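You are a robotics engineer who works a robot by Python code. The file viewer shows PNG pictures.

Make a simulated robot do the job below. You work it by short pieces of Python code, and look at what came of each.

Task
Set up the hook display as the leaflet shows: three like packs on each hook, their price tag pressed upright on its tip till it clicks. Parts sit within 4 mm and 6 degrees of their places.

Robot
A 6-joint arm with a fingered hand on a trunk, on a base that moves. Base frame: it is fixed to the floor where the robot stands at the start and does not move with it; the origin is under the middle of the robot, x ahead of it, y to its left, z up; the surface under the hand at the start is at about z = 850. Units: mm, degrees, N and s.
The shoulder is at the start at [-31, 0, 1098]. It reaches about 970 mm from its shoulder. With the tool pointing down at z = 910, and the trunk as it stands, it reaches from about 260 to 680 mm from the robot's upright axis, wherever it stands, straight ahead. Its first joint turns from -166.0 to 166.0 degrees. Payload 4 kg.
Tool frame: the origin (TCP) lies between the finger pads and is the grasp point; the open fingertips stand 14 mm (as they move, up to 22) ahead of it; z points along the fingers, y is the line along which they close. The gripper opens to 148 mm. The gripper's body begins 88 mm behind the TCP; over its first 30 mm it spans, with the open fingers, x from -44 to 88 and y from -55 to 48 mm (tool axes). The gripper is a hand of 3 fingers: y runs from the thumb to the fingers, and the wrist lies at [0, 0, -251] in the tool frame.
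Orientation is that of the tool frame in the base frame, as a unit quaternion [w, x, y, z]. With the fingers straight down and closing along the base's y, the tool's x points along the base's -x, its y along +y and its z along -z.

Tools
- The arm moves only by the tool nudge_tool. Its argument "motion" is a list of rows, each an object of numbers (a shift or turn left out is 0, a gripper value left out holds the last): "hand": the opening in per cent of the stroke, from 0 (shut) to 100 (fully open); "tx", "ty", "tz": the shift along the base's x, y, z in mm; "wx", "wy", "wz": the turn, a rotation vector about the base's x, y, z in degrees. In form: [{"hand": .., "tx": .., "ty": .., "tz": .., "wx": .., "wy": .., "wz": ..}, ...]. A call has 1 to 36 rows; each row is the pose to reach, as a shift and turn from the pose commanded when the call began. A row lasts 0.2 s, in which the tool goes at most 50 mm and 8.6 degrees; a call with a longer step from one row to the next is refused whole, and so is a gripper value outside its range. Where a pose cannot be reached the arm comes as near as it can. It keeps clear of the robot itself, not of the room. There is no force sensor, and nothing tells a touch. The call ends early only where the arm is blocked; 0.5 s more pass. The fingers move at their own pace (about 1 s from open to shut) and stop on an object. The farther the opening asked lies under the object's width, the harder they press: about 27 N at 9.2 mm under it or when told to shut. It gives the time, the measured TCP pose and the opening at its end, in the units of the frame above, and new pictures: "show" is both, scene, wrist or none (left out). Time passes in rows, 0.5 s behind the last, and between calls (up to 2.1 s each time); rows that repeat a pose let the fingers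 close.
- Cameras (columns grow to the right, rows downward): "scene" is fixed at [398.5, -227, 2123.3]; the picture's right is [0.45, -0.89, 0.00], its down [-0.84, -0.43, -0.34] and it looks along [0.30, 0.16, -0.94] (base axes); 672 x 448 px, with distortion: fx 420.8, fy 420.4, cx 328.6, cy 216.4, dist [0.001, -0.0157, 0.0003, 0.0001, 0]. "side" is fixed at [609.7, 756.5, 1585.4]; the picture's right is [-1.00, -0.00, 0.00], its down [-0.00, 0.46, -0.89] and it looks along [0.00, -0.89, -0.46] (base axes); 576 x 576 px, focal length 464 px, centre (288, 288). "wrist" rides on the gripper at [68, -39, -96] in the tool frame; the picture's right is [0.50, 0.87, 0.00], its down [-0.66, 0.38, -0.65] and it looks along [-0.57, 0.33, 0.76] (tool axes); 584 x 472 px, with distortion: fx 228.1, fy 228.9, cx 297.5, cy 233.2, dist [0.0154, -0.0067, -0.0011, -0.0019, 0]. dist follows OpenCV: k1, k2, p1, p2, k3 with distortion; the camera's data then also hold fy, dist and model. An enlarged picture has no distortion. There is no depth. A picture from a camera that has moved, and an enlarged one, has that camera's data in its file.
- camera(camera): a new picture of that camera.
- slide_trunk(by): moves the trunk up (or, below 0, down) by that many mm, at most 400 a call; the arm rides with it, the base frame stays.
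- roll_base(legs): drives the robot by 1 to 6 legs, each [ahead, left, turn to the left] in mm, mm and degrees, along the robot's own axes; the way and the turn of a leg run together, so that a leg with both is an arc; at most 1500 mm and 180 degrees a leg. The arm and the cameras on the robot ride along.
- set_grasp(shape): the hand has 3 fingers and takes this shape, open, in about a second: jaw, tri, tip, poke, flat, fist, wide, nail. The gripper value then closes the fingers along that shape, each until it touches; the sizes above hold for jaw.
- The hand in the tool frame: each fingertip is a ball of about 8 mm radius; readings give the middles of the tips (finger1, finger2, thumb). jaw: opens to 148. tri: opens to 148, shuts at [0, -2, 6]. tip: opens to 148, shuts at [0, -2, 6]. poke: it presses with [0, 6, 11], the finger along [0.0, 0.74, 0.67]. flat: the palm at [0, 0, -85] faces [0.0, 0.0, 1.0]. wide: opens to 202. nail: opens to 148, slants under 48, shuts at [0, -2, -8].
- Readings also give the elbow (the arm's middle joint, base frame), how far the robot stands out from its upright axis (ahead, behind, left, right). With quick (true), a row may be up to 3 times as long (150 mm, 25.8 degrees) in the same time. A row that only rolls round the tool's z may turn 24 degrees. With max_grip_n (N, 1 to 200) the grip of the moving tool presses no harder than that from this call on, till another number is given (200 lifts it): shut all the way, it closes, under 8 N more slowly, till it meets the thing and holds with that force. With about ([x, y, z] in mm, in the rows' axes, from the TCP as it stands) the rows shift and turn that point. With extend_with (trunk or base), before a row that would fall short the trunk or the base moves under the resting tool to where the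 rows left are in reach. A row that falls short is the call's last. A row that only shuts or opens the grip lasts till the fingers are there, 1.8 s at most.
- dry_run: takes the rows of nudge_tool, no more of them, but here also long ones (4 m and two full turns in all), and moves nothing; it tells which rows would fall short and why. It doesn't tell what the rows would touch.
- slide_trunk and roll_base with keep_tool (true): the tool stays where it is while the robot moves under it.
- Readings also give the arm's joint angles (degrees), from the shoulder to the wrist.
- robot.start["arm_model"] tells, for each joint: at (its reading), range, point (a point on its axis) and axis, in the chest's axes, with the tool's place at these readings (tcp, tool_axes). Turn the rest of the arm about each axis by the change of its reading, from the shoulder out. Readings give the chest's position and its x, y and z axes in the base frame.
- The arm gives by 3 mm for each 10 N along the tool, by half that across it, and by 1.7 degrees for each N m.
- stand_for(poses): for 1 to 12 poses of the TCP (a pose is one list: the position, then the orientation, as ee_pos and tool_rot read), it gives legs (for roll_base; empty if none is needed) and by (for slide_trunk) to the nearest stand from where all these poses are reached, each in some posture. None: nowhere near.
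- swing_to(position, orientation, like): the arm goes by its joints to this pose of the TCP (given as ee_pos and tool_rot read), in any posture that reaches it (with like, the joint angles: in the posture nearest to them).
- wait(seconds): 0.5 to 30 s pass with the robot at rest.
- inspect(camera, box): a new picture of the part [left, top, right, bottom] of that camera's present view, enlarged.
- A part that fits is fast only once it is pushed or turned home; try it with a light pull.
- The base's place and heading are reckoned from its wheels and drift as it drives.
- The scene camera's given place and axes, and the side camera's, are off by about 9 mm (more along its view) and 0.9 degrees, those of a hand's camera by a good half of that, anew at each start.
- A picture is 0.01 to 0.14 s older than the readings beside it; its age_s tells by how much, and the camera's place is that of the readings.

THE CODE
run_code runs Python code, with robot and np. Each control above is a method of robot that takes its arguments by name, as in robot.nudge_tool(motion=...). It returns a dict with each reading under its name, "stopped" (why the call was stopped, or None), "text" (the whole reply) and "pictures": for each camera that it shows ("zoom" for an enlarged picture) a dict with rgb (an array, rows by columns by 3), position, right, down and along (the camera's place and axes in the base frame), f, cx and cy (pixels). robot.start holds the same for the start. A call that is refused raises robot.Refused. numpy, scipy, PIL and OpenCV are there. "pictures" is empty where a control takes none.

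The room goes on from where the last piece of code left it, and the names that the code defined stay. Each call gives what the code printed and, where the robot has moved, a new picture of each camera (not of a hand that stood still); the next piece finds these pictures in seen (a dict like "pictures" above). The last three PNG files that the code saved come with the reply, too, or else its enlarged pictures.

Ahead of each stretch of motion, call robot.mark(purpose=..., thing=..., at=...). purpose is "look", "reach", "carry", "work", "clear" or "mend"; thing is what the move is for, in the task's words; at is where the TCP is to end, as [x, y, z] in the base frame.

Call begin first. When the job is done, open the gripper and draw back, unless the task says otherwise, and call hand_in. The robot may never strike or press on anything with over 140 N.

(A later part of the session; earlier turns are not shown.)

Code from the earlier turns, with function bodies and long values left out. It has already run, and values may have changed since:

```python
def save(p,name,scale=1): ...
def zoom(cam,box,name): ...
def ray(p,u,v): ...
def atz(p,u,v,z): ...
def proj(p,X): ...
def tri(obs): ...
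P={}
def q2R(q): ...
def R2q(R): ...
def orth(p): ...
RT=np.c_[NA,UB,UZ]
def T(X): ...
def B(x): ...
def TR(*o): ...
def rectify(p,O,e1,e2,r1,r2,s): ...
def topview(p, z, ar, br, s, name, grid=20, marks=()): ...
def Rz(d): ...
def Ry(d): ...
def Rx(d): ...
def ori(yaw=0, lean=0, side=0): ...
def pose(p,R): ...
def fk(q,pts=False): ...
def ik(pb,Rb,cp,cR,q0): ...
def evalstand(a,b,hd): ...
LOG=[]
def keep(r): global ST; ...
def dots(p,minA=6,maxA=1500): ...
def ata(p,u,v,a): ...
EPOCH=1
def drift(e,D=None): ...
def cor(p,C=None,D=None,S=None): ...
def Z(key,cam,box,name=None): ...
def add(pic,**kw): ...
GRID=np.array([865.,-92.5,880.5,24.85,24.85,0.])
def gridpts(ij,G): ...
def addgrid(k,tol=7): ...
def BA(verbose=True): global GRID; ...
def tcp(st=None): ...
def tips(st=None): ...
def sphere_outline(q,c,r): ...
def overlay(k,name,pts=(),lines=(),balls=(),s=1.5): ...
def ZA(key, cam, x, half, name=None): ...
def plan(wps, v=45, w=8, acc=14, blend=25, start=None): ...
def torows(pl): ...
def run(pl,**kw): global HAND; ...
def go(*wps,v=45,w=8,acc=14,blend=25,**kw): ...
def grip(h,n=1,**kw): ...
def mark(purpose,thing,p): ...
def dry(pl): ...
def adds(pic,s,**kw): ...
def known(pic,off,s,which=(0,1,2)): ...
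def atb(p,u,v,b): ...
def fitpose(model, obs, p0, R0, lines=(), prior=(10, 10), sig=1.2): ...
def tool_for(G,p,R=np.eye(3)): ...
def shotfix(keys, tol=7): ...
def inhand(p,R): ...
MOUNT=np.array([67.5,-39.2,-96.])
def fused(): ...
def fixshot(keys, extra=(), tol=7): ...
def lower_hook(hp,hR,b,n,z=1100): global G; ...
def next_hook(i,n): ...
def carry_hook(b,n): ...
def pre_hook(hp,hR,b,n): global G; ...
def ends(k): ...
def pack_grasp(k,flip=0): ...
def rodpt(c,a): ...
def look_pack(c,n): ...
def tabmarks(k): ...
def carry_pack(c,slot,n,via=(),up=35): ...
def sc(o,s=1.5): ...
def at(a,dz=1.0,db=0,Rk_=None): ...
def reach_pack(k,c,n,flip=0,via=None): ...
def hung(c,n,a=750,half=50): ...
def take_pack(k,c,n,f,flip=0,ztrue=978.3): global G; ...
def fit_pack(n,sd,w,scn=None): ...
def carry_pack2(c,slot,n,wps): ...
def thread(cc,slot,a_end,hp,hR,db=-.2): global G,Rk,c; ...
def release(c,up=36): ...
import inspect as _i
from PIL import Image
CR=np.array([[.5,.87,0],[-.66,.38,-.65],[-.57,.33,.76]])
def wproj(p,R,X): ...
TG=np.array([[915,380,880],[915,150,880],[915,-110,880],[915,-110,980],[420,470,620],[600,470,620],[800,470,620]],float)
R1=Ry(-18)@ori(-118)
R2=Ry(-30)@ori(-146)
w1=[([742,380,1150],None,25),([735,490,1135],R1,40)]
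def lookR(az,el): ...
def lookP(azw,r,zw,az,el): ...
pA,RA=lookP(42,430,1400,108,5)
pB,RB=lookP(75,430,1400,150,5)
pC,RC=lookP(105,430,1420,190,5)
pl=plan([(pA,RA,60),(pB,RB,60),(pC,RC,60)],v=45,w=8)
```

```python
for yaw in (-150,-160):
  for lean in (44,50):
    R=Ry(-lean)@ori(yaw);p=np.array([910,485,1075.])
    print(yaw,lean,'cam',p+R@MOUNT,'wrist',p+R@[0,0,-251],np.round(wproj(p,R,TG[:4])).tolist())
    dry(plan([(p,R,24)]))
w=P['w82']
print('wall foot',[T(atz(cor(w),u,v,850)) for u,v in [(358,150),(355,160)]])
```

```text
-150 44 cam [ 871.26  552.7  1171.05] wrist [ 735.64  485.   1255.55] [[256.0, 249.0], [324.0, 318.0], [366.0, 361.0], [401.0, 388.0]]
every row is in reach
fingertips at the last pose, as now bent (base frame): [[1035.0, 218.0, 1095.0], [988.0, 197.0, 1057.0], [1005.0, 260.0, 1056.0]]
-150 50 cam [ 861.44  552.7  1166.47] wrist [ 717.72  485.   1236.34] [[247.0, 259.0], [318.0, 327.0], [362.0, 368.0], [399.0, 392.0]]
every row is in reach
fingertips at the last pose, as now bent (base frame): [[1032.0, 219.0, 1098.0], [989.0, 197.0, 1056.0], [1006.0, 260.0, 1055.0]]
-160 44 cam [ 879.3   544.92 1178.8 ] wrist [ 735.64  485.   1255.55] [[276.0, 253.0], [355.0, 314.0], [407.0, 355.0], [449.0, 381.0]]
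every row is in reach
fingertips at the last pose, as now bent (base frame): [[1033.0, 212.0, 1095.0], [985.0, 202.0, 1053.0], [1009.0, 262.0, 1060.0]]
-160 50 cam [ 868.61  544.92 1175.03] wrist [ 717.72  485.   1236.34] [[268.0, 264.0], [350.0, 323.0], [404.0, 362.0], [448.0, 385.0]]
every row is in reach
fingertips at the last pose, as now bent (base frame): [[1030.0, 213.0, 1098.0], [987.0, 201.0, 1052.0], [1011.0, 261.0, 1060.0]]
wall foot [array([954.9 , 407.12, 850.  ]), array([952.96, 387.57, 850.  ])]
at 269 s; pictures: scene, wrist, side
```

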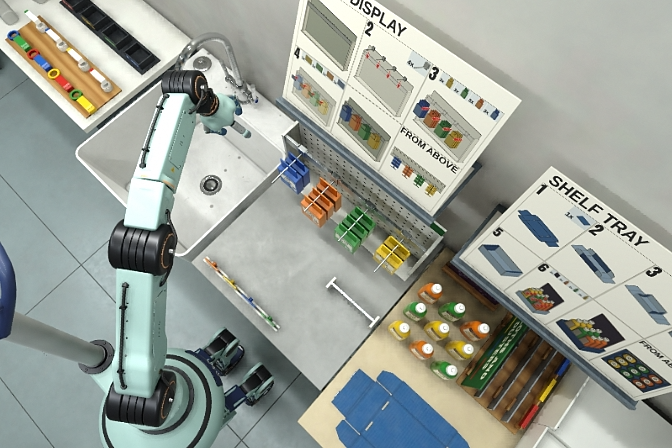

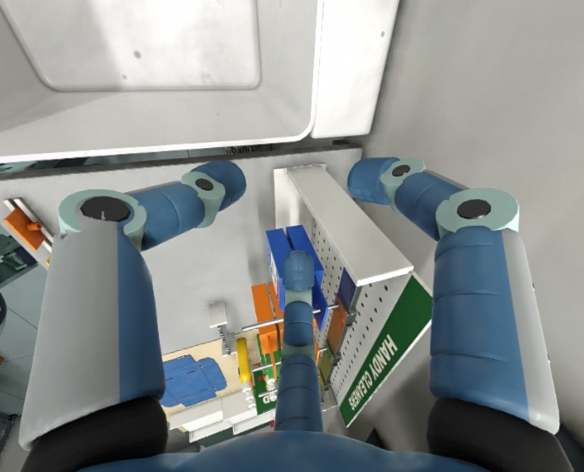

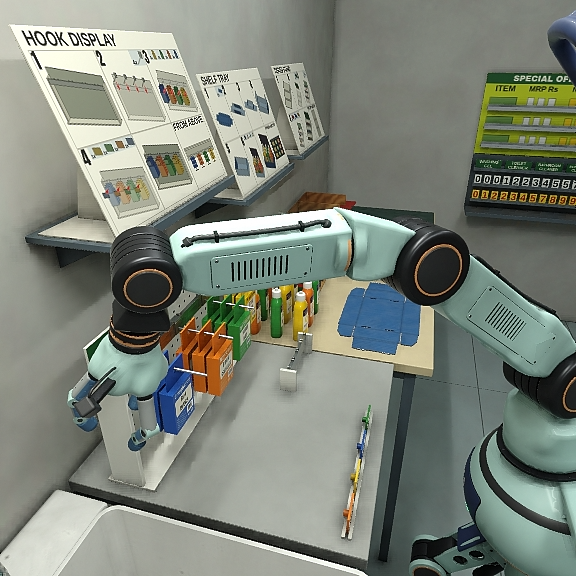

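```python
R2=Ry(-44)@ori(-148)
mark('look','missing blue and yellow packs',[905,488,1075])
go(([905,488,1075],R2,28),v=35,acc=9)
Z('w83','wrist',[200,200,480,426],'a.png')
```

```text
t 271.2 rows 9 tcp [ 904.22  487.59 1073.7 ] err [-0.78 -0.41 -1.3 ] [-0.46  0.09  0.29] gap 42.0 tips [[24.9, 14.0, 5.9], [-24.6, 13.8, 6.4], [0.0, -30.0, 6.4]] q [-30.  54.   0.  33. -32.  49.  98.]
at 271 s; pictures: scene, wrist, side, a.png
```

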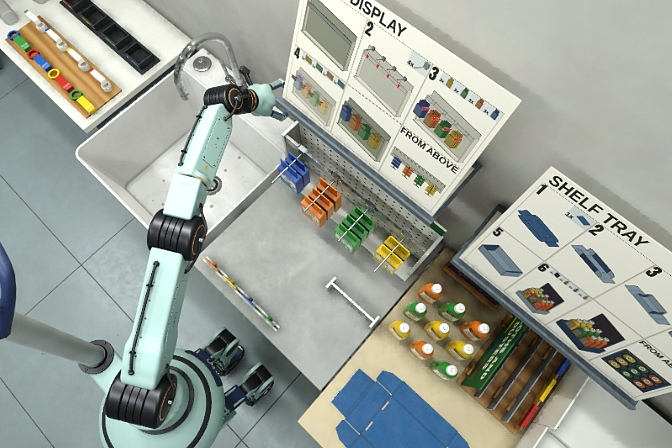

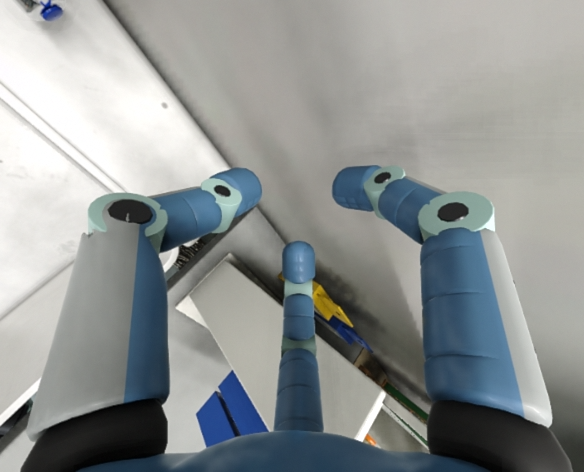

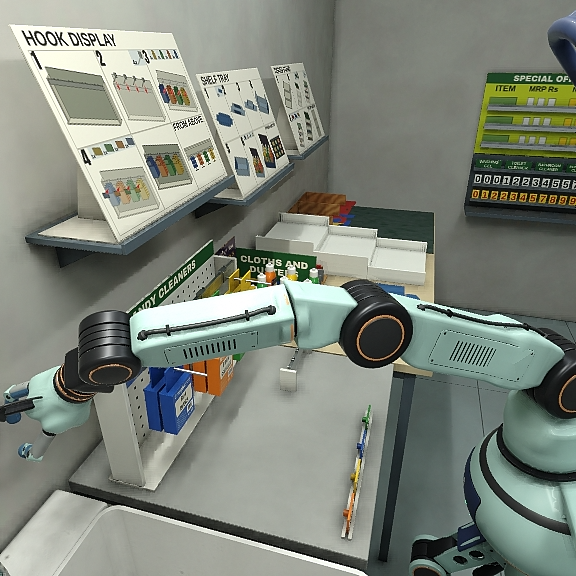

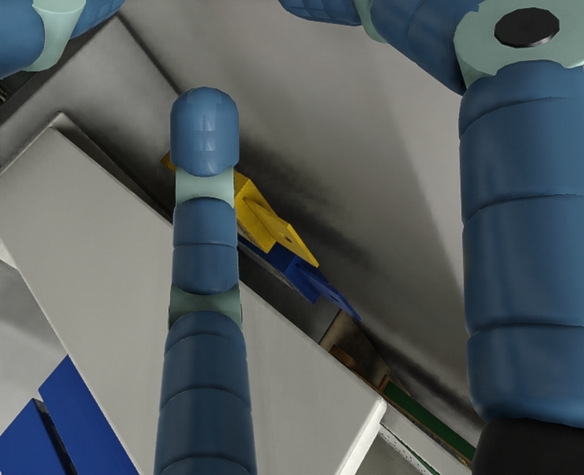

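```python
Z('w83a','wrist',[270,255,390,352],'a.png');Z('w83b','wrist',[160,200,320,329],'b.png');Z('w83c','wrist',[330,320,450,417],'c.png')
print(T(np.array(cor(P['w83a'])['position'])))
```

```text
[ 863.36  551.35 1161.73]
at 271 s; pictures: a.png, b.png, c.png
```

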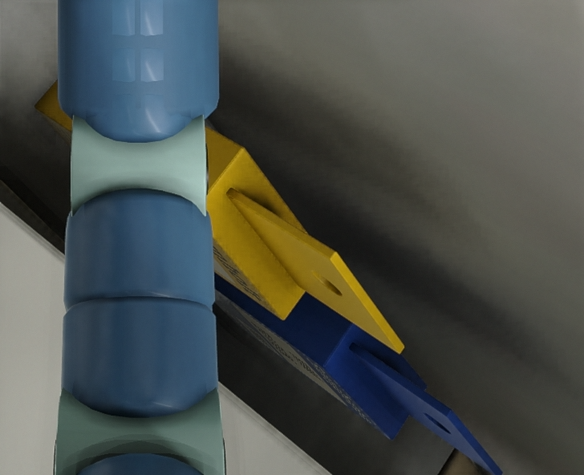

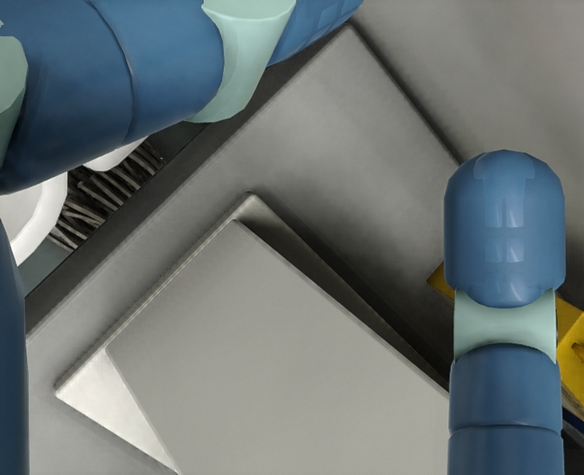

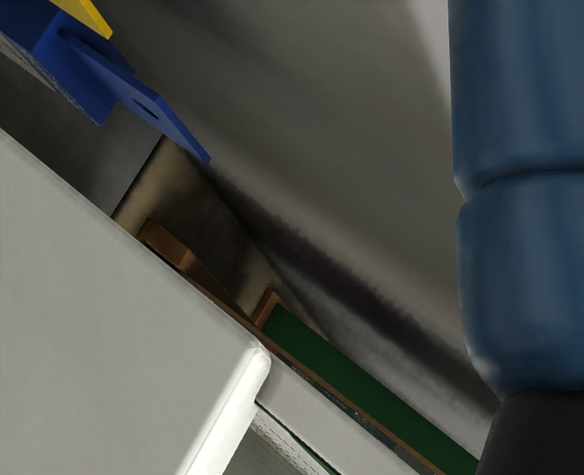

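```python
def az(k,u,v,z): return T(atz(cor(P[k]),u+.5,v+.5,z))
for nm,k,u,v,z in [('Y TL','w83a',333,254,983.2),('Y TR','w83a',402,350,983.2),('Y hole','w83a',326,282,967.6),('Y BBL','w83a',243,147,939.3),('Y BFR','w83a',284,320,939.3),('Y LFL','w83a',34,105,850),('Y tabFL','w83a',227,192,939.3),
  ('B TL','w83c',161,97,983.2),('B TR','w83c',209,162,983.2),('B BFL','w83a',324,368,939.3),('B BFR','w83a',391,439,939.3),('B BBR','w83a',427,388,939.3),('B hole','w83a',437,423,967.6),
  ('bench back-left corner','w83b',350,24,850),('bench back edge','w83b',462,160,850),('base BL top','w83b',252,194,855),('base FL top','w83b',55,388,855),('base back edge','w83b',446,372,855),('side foot back','w83b',234,218,855),('side foot front','w83b',106,349,855),('bench far end','w83c',163,137,850),('bench far end2','w83c',112,216,850)]:
    print(nm,az(k,u,v,z))
print(GRID)
print(atb(P['w83c'],268,352,378))
```

```text
Y TL [924.44 279.97 983.2 ]
Y TR [923.74 219.98 983.2 ]
Y hole [922.58 250.65 967.6 ]
Y BBL [936.8  285.69 939.3 ]
Y BFR [911.21 213.97 939.3 ]
Y LFL [912.13 284.78 850.  ]
Y tabFL [923.8 278.6 939.3]
B TL [925.07 170.26 983.2 ]
B TR [924.97 111.85 983.2 ]
B BFL [910.88 176.53 939.3 ]
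B BFR [912.68 107.43 939.3 ]
B BBR [937.41 105.73 939.3 ]
B hole [923.02 142.22 967.6 ]
bench back-left corner [960.54 407.66 850.  ]
bench back edge [963.37 316.96 850.  ]
base BL top [883.67 386.92 855.  ]
base FL top [787.15 388.21 855.  ]
base back edge [887.68 239.34 855.  ]
side foot back [872.32 385.09 855.  ]
side foot front [807.29 384.61 855.  ]
bench far end [ 957.06 -143.5   850.  ]
bench far end2 [ 903.27 -142.49  850.  ]
[864.18 -91.04 874.8   24.98  24.81   0.01]
[ 872.51  378.   1109.36]
at 271 s; pictures: none, as the robot has not moved
```

```python
Z('sdW1','side',[15,215,135,335],'a.png');Z('scW1','scene',[255,75,345,135],'b.png');Z('sdW2','side',[20,440,170,576],'c.png')
print(robot.start['text'][1500:4000])
```

```text
at 271 s; pictures: a.png, b.png, c.png
```

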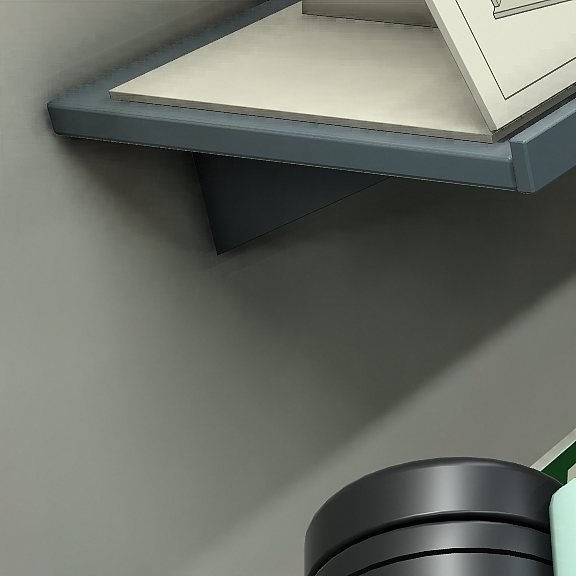

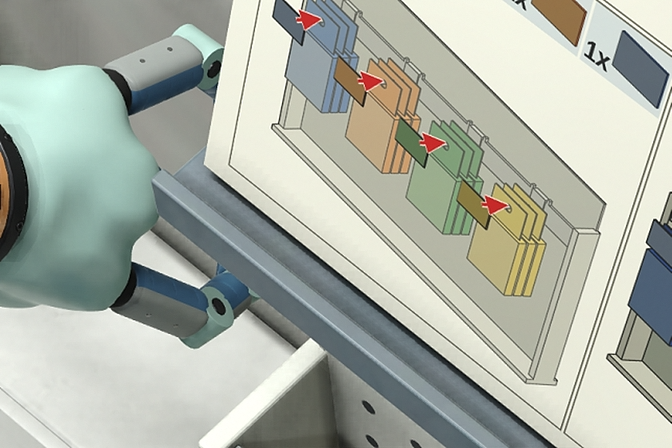

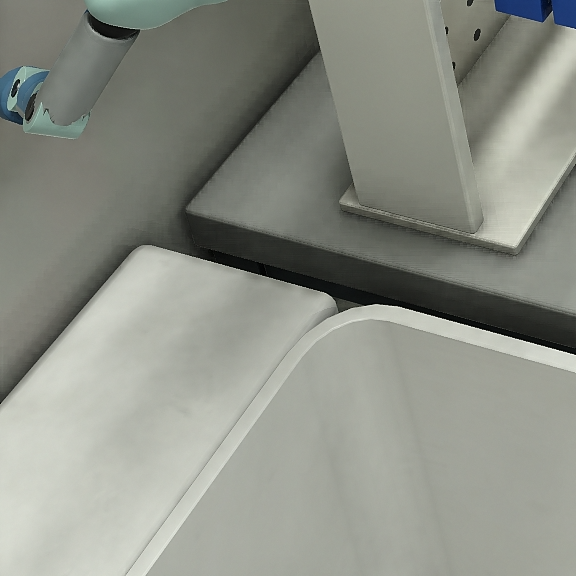

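```python
X,e=TR(('sdW1',520,142),('scW1',158,171));print('shelf front-left top',X,e)
b0=X[1]
for nm,u,v in [('rear top',48,102),('rear bottom',56,134),('front bottom',528,192)]: print(nm,atb(P['sdW1'],u,v,b0))
wall=atb(P['sdW1'],48,102,b0)[0]
for nm,u,v in [('bracket tip',218,255),('bracket top',192,152)]: print(nm,ata(P['sdW1'],u,v,wall))
for nm,u,v,z in [('bench corner',186,210,850),('base BL',340,202,855),('base FL',517,248,855),('side foot back',360,205,855),('side foot front',478,233,855)]: print(nm,az('sdW2',u,v,z))
print('ledge',TR(('sdW2',143,246),('w82',365,135)))
print('side top front',TR(('scW1',200,446),('w82',352,283)),'side top back',TR(('scW1',311,340),('w82',410,268)))
print('side top back',TR(('w83c',262,350),('w82',410,268)))
```

```text
shelf front-left top [ 784.04  351.28 1334.61] [0.66 0.66]
rear top [ 958.82  351.28 1329.28]
rear bottom [ 959.17  351.28 1318.14]
front bottom [ 783.64  351.28 1317.85]
bracket tip [ 958.82  297.42 1250.98]
bracket top [ 958.82  297.61 1291.01]
bench corner [957.3 407.4 850. ]
base BL [882.54 385.69 855.  ]
base FL [783.28 385.96 855.  ]
side foot back [871.83 384.57 855.  ]
side foot front [806.21 383.38 855.  ]
ledge (array([958.45, 435.62, 857.09]), array([0.73, 0.73]))
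side top front (array([ 803.26,  385.59, 1113.26]), array([0.8, 0.8])) side top back (array([ 865.96,  387.98, 1114.18]), array([2.17, 2.17]))
side top back (array([ 872.19,  383.98, 1111.36]), array([0.87, 0.87]))
at 271 s; pictures: none, as the robot has not moved
```

```python
Z('scT1','scene',[430,255,625,448],'a.png');Z('scT2','scene',[0,0,180,135],'b.png');Z('sdT1','side',[200,170,380,350],'c.png')
```

```text
at 271 s; pictures: a.png, b.png, c.png
```

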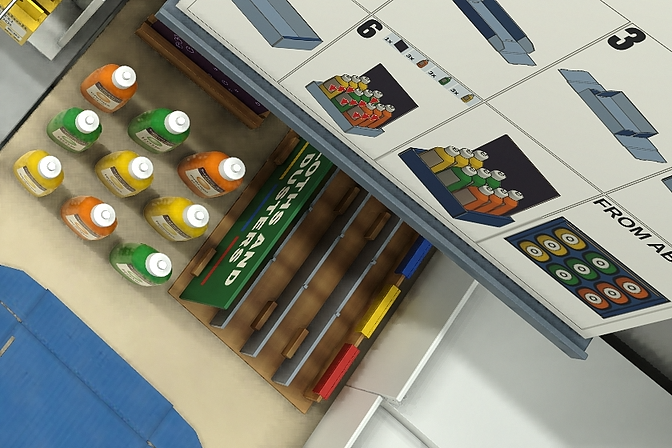

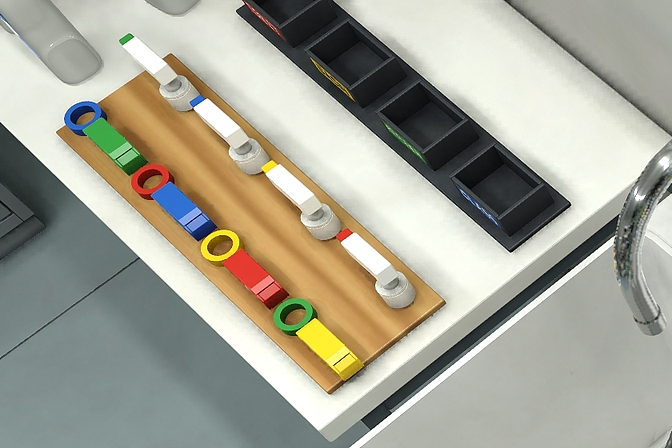

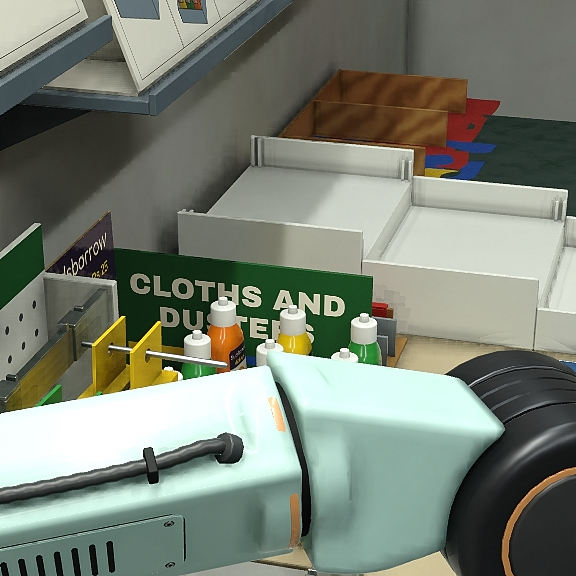

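```python
Z('scT3','scene',[462,310,582,440],'a.png');Z('sdT3','side',[262,55,337,160],'b.png')
im=Image.new('RGB',(1200,800))
im.paste(Image.fromarray(P['w0']['rgb'][60:300,0:180]).resize((600,800),Image.LANCZOS),(0,0));im.paste(Image.fromarray(P['w1']['rgb'][60:300,0:180]).resize((600,800),Image.LANCZOS),(600,0));im.save('c.png')
```

```text
at 271 s; pictures: a.png, b.png, c.png
```

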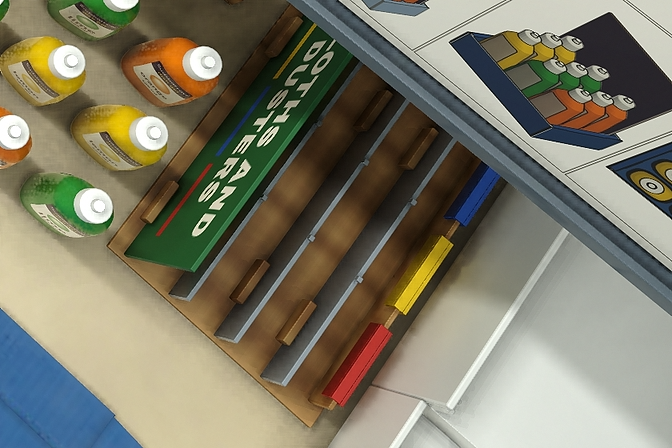

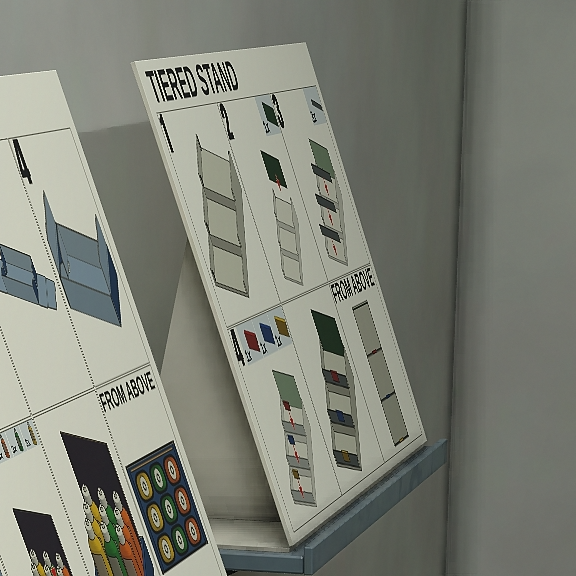

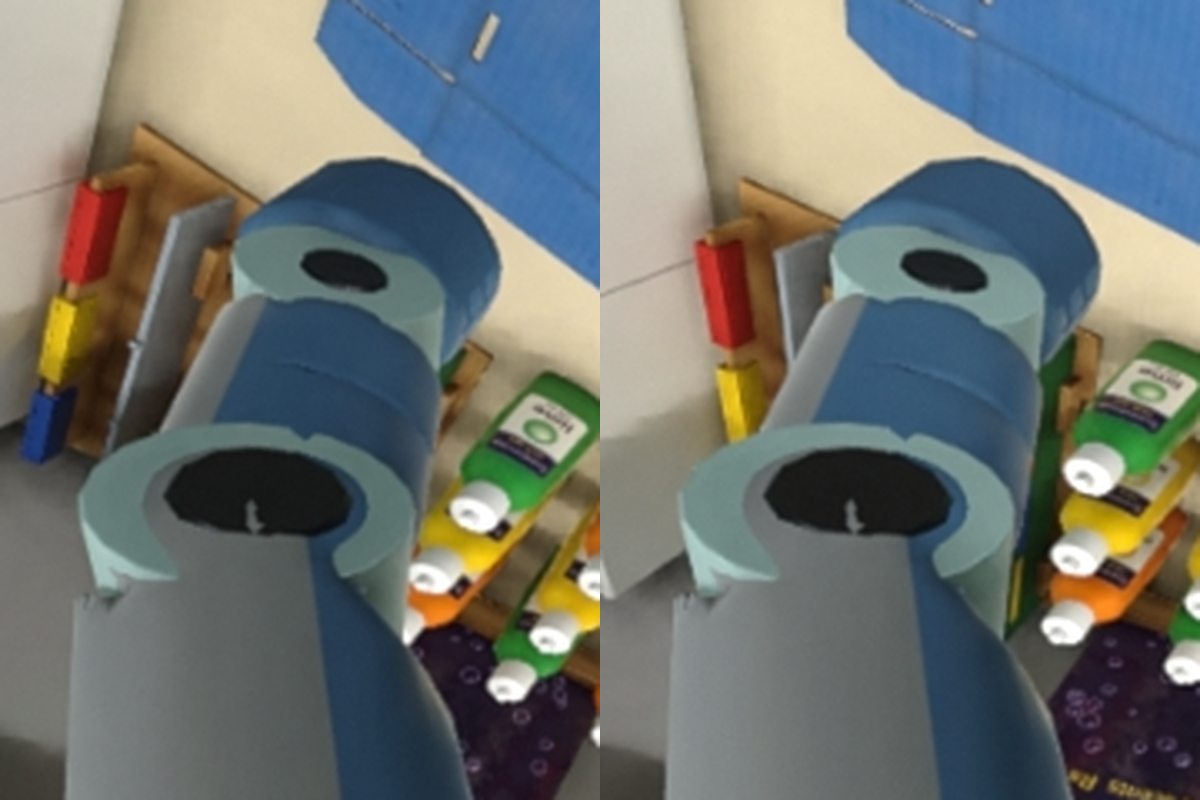

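```python
print('board corners',az('scT3',107,246,855),az('scT3',313,426,855))
for nm,(ub,vb),(ut,vt),p1,p2 in [('r3',(262,376),(283,385),(358,279),(414,202)),('r2',(216,335),(236,342),(312,238),(367,161)),('r1',(169,294),(187,300),(264,198),(319,123))]:
    f0=az('scT3',ub,vb,856)
    best=min(np.arange(870,930,.5),key=lambda z:np.linalg.norm((az('scT3',ut,vt,z)-f0)[:2]))
    print(nm,f0,best,az('scT3',ut,vt,best),az('scT3',*p1,best+3),az('scT3',*p2,best+3))
f0=az('scT3',125,255,856);best=min(np.arange(900,1050,.5),key=lambda z:np.linalg.norm((az('scT3',193,270,z)-f0)[:2]));print('sign',f0,best,az('scT3',193,270,best))
print('sign top',TR(('scT3',193,270),('sdT1',373,277)))
X=TR(('scT3',193,270),('sdT1',373,277))[0];print(atb(P['sdT1'],116,248,X[1]))
print('rail tops',TR(('scT3',187,300),('sdT1',386,337)),TR(('scT3',283,385),('sdT1',396,320)))
topview(P['sc0'],900,(560,960),(-640,-130),2.0,'a.png',grid=50)
```

```text
board corners [ 657.57 -405.64  855.  ] [ 660.51 -606.02  855.  ]
r3 [ 662.92 -555.23  856.  ] 899.0 [ 661.37 -555.88  899.  ] [ 763.73 -555.48  902.  ] [ 842.29 -556.89  902.  ]
r2 [ 662.78 -510.6   856.  ] 900.5 [ 661.68 -511.09  900.5 ] [ 764.19 -511.22  903.5 ] [ 842.83 -511.3   903.5 ]
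r1 [ 662.1  -464.58  856.  ] 900.0 [ 660.7  -465.44  900.  ] [ 763.47 -466.1   903.  ] [ 841.52 -466.28  903.  ]
sign [ 661.83 -420.47  856.  ] 1020.5 [ 658.89 -422.52 1020.5 ]
sign top (array([ 661.15, -426.69, 1005.77]), array([0.53, 0.53]))
[ 931.12 -426.69 1006.66]
rail tops (array([ 653.92, -457.89,  927.03]), array([2.1, 2.1])) (array([ 660.93, -555.06,  901.28]), array([0.04, 0.04]))
at 271 s; pictures: a.png
```

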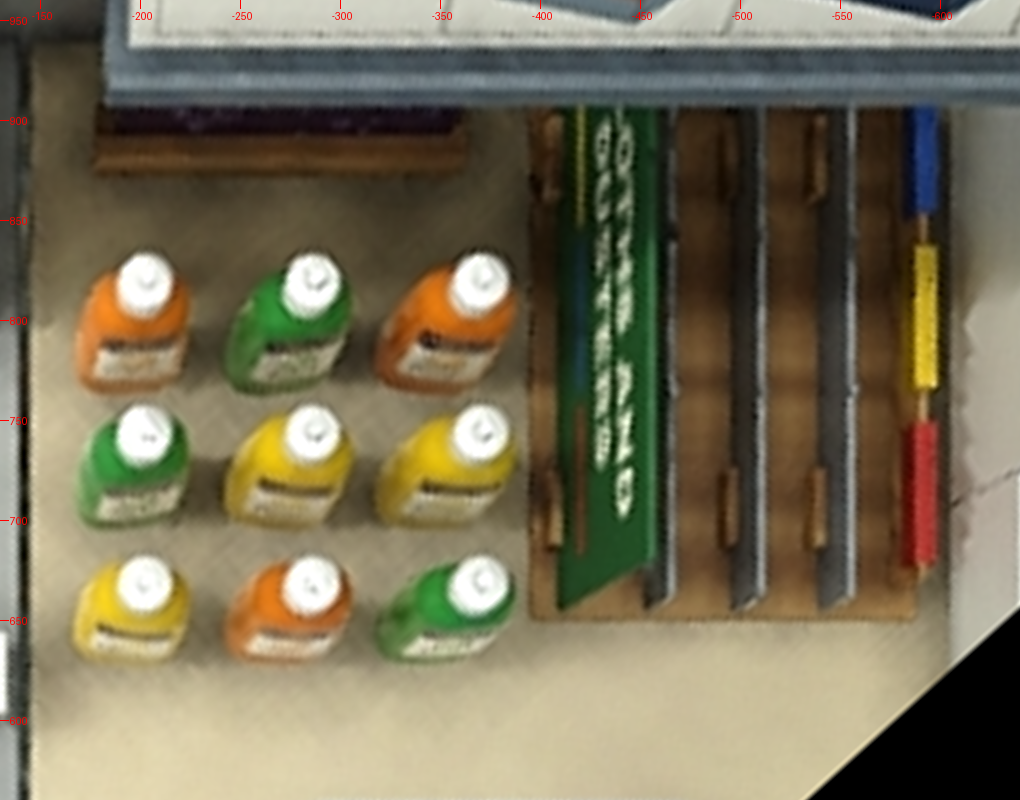

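```python
ZA('sdD0','side',np.array([780,-46,1100.]),60);ZA('sdD0b','side',np.array([865,-100,1150.]),50,'a.png');ZA('scD0','scene',np.array([800,-46,1100.]),80)
Rt_=Ry(-15)@ori(-90)
mark('look','hook display',[786,406,1099])
go(([790,480,1100],Ry(-25)@ori(-112),28),([762,425,1102],Rt_,28),([772,406,1099],Rt_,28,12),([779,406,1099],Rt_,28,4),([786,406,1099],Rt_,28,2),v=35,acc=9,blend=12)
fused()
ZA('sdD1','side',np.array([780,-46,1100.]),60);ZA('sdD1b','side',np.array([865,-100,1150.]),50);ZA('scD1','scene',np.array([800,-46,1100.]),80)
ZA('sd84','side',np.array([800,385,1100.]),50,'b.png')
import cv2
def shift(k0,k1):
    a=cv2.cvtColor(P[k0]['rgb'],cv2.COLOR_RGB2GRAY).astype(np.float32);b=cv2.cvtColor(P[k1]['rgb'],cv2.COLOR_RGB2GRAY).astype(np.float32)
    return cv2.phaseCorrelate(a,b)
print(shift('scD0','scD1'))
im=Image.new('RGB',(1344,448));im.paste(Image.fromarray(P['scD0']['rgb']),(0,0));im.paste(Image.fromarray(P['scD1']['rgb']),(672,0));im.save('c.png')
```

```text
t 275.2 rows 18 tcp [ 785.03  407.27 1096.6 ] err [-0.97  1.27 -2.4 ] [-0.08 -0.1  -0.03] gap 41.9 tips [[24.9, 14.0, 5.9], [-24.9, 11.6, 6.2], [0.0, -30.0, 6.4]] q [-24.  40.   0.  45. -10.  73.  25.]
read-CMD [-0.97  1.27 -2.4 ] cam-CMD [ 0.08 -0.67 -1.38]
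((0.5061475977794316, 0.0037224072407013864), 0.9729195366753473)
at 275 s; pictures: scene, wrist, side, a.png, b.png, c.png
```

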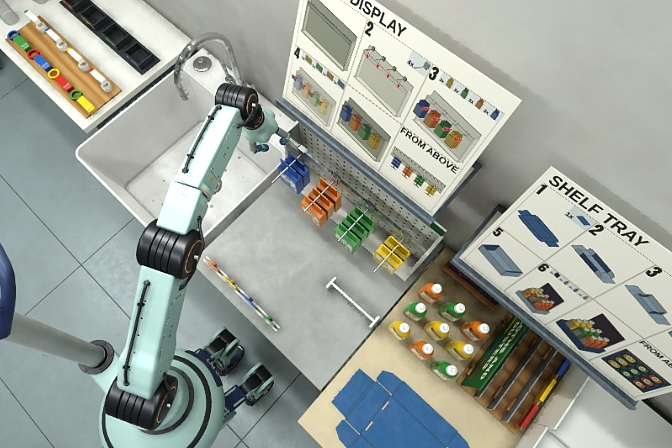

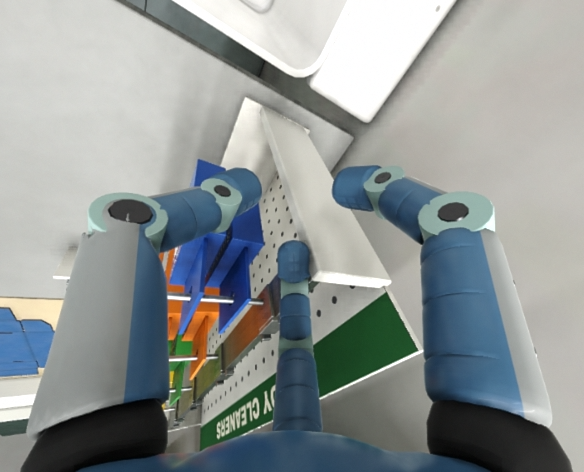

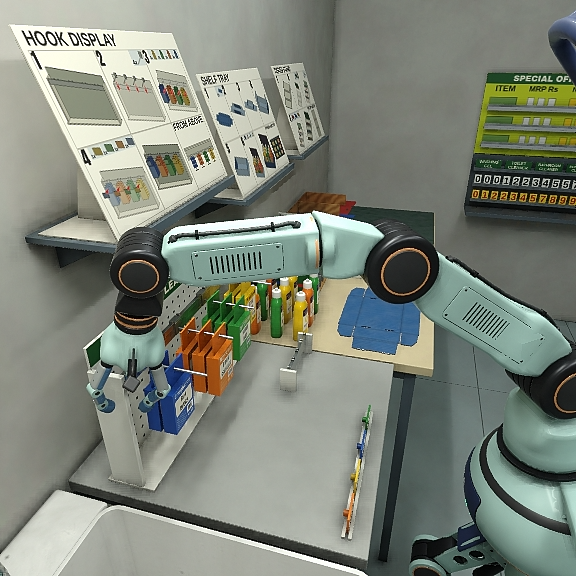

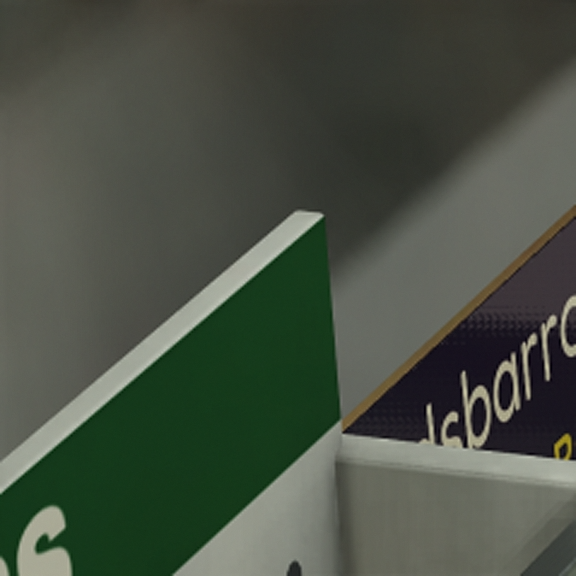

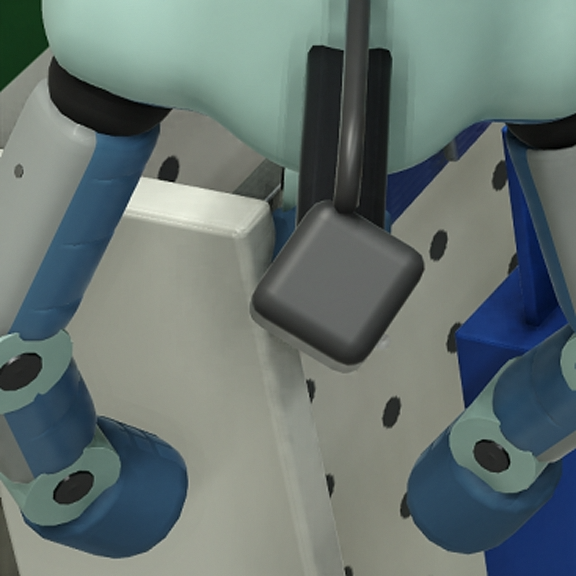

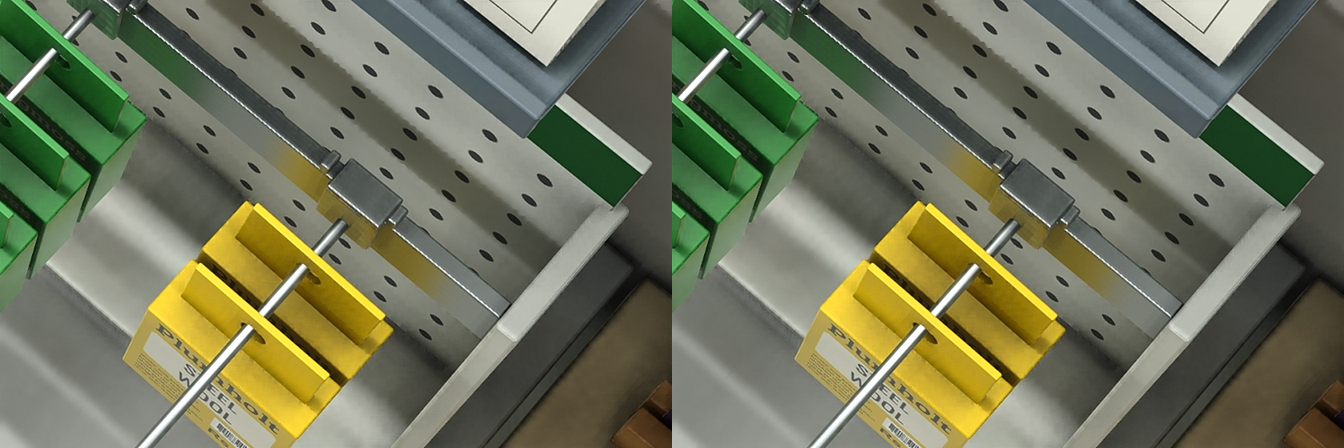

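```python
print('baseline',shift('scD0','scD0'))
print('header top front',TR(('sdD0b',325,214),('scD0',642,174)),'back',TR(('sdD0b',298,211),('scD0',652,162)))
def totool(k,X):
    q=cor(P[k]);return q
# finger axles in the tool frame, from the closed hand in pictures sd80 / w80
rr=[r for r in LOG if abs(r['clock']-260.0)<.05][0]
Rt0=T(q2R(rr['tool_rot']).T).T if False else None
R0=np.array([T(v) for v in q2R(rr['tool_rot']).T]).T;p0=T(np.array(cor(P['w80'])['position']))-R0@MOUNT
for nm,s,w in [('f1 knuckle',(205,63),(398,329)),('f1 distal',(271,159),(284,275)),('th knuckle',(533,65),(8,322)),('th distal',(429,133),(143,291))]:
    X,e=TR(('sd80',)+s,('w80',)+w);x=R0.T@(X-p0);print(nm,x,e,'r',np.sqrt(max(0,x[0]**2+x[1]**2)))
save(P['sd_robot'],'a.png');save(P['sc_robot'],'b.png');save(P['w_legs'],'c.png')
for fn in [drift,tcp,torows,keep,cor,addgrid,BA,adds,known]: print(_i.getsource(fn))
print(LOG[-1]['text'])
```

```text
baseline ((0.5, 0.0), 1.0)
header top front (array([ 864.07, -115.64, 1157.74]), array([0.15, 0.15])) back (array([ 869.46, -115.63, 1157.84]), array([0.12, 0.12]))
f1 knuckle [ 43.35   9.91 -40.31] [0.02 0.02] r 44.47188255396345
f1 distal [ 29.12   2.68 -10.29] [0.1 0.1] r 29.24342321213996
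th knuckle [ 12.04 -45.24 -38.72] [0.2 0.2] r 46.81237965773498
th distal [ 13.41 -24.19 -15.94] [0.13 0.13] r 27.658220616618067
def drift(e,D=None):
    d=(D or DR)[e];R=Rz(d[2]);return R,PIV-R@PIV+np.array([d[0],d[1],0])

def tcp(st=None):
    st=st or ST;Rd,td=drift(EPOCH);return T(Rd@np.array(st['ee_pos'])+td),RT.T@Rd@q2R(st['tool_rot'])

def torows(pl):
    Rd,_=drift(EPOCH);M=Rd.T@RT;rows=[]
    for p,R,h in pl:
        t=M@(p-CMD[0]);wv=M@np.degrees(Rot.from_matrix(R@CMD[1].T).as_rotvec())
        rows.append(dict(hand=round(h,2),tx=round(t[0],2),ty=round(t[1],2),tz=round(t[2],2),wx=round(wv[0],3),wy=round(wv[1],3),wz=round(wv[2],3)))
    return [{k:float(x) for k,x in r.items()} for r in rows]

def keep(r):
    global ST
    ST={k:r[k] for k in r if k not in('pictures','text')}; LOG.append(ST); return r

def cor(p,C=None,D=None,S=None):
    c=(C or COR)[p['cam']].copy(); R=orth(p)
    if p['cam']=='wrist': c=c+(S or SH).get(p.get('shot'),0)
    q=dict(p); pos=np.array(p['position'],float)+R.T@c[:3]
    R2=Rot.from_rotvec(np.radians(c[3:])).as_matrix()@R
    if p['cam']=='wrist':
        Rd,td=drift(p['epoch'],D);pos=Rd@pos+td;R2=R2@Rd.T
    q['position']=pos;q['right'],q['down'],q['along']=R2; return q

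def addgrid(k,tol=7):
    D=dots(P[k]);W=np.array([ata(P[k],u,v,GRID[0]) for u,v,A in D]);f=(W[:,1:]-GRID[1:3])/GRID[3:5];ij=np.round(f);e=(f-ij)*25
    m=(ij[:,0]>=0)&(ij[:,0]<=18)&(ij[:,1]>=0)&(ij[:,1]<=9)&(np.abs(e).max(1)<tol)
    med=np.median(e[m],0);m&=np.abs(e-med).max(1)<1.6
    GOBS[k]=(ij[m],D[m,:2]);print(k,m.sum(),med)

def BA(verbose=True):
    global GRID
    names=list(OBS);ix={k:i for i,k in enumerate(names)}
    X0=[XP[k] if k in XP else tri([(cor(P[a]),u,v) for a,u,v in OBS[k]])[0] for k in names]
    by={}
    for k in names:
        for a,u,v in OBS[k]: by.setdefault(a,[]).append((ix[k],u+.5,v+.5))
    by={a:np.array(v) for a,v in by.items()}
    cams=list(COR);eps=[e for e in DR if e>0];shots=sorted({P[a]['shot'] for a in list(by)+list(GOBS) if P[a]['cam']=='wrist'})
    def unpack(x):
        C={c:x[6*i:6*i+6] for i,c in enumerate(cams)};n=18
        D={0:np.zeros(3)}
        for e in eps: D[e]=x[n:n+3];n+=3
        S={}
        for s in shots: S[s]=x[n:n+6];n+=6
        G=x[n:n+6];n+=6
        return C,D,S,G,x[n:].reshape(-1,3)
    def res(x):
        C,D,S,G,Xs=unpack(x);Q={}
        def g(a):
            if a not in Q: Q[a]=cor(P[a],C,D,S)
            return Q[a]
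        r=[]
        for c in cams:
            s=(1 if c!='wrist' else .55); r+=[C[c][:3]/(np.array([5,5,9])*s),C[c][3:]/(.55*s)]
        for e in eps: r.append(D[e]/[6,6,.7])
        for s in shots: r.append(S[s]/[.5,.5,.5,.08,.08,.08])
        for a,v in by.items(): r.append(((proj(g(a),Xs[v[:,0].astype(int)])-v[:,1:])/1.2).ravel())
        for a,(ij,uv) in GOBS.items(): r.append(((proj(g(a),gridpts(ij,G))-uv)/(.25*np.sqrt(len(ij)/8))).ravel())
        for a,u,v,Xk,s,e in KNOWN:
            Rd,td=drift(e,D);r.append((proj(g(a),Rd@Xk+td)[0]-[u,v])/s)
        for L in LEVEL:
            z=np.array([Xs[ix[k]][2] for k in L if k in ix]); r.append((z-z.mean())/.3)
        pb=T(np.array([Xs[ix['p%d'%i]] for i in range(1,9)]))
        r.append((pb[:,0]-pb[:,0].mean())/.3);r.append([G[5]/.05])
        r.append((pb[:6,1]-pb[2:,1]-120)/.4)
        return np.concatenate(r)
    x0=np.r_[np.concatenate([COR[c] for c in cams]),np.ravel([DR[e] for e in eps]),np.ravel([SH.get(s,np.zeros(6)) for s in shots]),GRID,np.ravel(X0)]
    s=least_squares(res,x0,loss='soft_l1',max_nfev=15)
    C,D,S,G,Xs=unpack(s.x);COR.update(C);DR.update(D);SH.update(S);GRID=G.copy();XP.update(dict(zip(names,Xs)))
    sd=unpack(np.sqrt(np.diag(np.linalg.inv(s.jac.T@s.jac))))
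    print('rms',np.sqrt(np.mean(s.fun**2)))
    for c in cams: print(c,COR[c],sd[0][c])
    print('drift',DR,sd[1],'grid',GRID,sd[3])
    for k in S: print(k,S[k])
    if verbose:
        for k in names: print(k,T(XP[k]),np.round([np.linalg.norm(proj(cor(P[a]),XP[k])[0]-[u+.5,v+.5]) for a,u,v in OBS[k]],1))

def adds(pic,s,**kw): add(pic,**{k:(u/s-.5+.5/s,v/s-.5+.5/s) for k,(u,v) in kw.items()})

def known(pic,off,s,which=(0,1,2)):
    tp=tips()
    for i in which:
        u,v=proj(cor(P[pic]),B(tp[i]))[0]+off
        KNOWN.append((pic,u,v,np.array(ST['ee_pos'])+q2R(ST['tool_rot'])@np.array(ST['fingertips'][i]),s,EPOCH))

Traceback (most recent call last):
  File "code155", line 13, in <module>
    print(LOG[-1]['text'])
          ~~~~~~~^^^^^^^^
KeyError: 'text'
at 275 s; pictures: a.png, b.png, c.png
```

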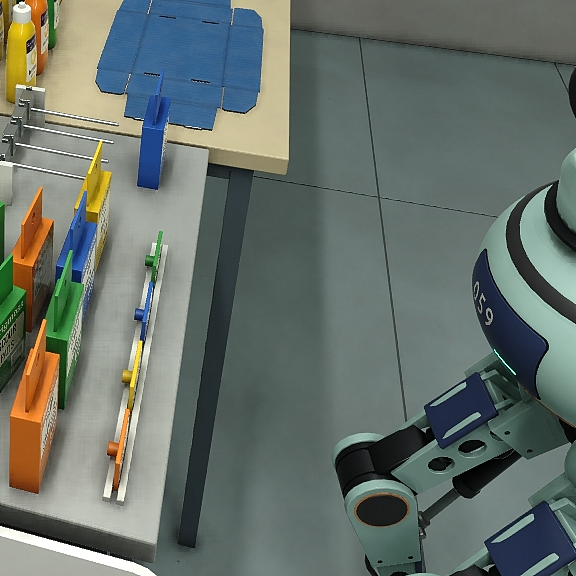

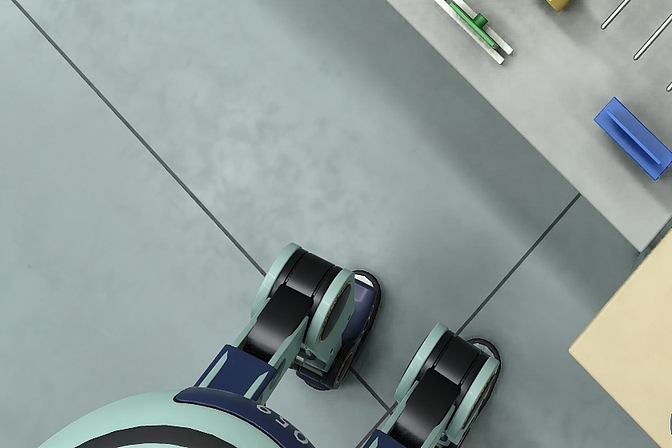

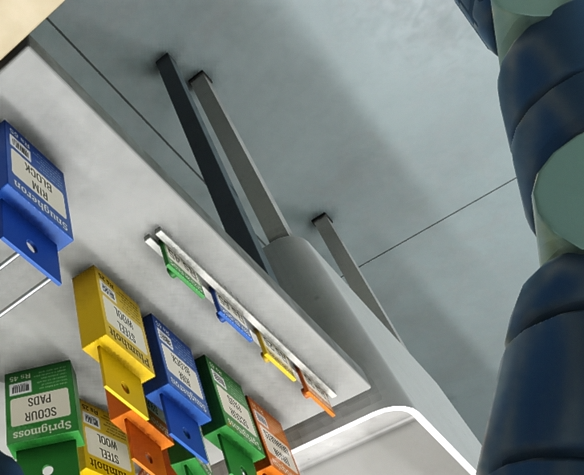

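```python
print('legs',az('sd_robot',187,547,0),az('w_legs',163,56,0),az('w_legs',198,73,0),az('w_legs',320,216,0))
print('knees',atb(P['sd_robot'],335,470,-90*np.cos(np.radians(15.5))+80), 'beige corner',az('sc_robot',570,350,850))
print({k:ST[k] for k in ST if k not in('fingertips',)})
def frame(z,y):
    z=np.array(z,float);z/=np.linalg.norm(z);y=np.array(y,float);y-=z*(y@z);y/=np.linalg.norm(y);return np.c_[np.cross(y,z),y,z]
def bpose(p,R):
    Rd,td=drift(EPOCH);return [float(v) for v in np.r_[Rd.T@(B(np.array(p,float))-td),R2q(Rd.T@RT@R)]]
def stand(*ps):
    r=robot.stand_for(poses=[bpose(*x) for x in ps]);print(r['text'])
pick=([672,-511,890],Ry(-25)@ori(-180))
rake=[([935,b,1187],Ry(-65)@ori(0)) for b in (95,345)]
mouth=([920,398,905],frame([.5,-.72,-.48],[.82,.57,0]))
for nm,ps in [('pick',[pick]),('pick r1',[([672,-465,890],Ry(-45)@ori(-180))]),('rake',rake),('mouth',[mouth]),('rake+mouth',rake+[mouth])]:
    print(nm);stand(*ps)
```

```text
legs [ 336.61 -160.05    0.  ] [434.65 372.26   0.  ] [406.05 451.81   0.  ] [407.89 956.89   0.  ]
knees [172.07  -6.73 468.36] beige corner [ 286.15 -147.78  850.  ]
{'stopped': None, 'clock': 275.2, 'ee_pos': [865.0, 184.0, 1096.6], 'tool_rot': [0.105, 0.789, 0.6, 0.079], 'finger_gap': 41.9, 'shape': 'jaw', 'joint angles': [-24.3, 39.9, 0.0, 45.1, -10.1, 73.1, 25.4], 'elbow': [458.7, 152.4, 1318.9], "joints allow a turn about the tool's z of": [140.0, -190.0], 'trunk travel left (down, up)': [-250.0, 67.0], 'robot x, y, heading': [186.5, 111.7, -15.2], 'stands out': [668.0, 293.0, 345.0, 260.0], 'chest position': [127.4, 128.3, 1104.1], 'chest axes': [[0.9522, -0.2639, -0.1538], [0.2671, 0.9637, 0.0001], [0.1482, -0.0411, 0.9881]]}
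pick
legs: [[-75.0, -525.0, 0.0]]
by: 0.0
pick r1
legs: [[-150.0, -375.0, 0.0]]
by: 0.0
rake
legs: [[75.0, 0.0, 0.0]]
by: 0.0
mouth
legs: [[0.0, 525.0, 0.0]]
by: 0.0
rake+mouth
legs: None
by: None
at 275 s; pictures: scene, wrist, side
```

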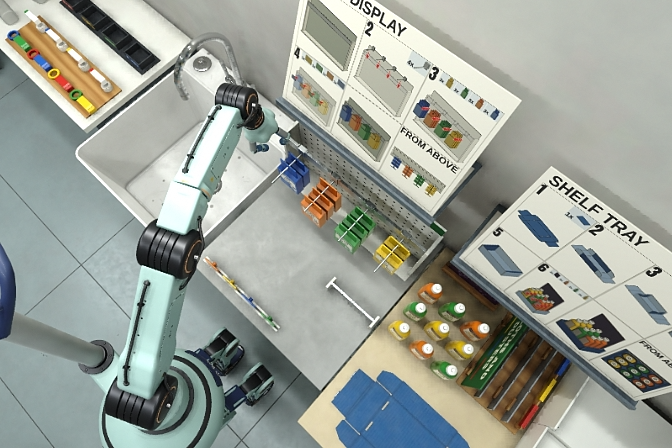

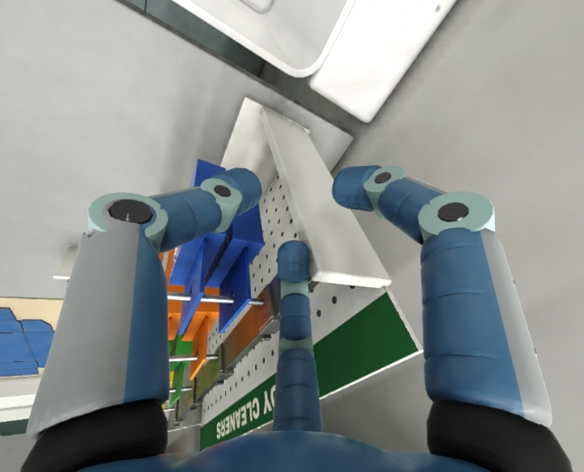

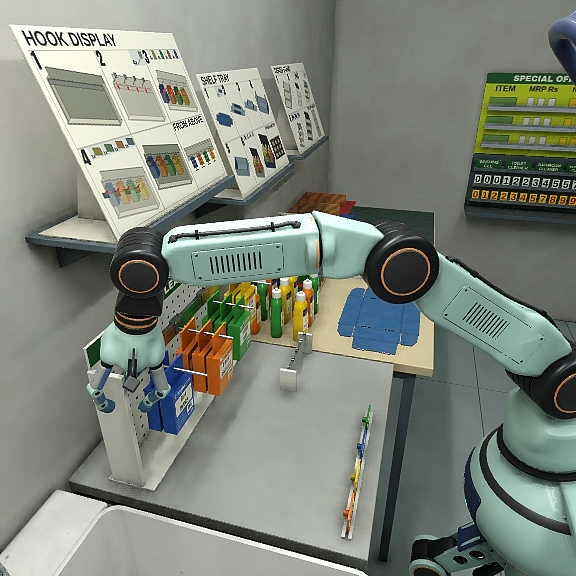

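```python
Z('sdR','side',[380,380,576,576],'a.png');Z('scR','scene',[60,300,300,448],'b.png')
print(T(np.array(ST['chest position'])), T(np.r_[ST['robot x, y, heading'][:2],0]))
topview(P['scR'],850,(-100,450),(-150,450),1.5,'c.png',grid=50)
```

```text
[  88.48  157.68 1104.1 ] [149.87 157.48   0.  ]
at 275 s; pictures: a.png, b.png, c.png
```

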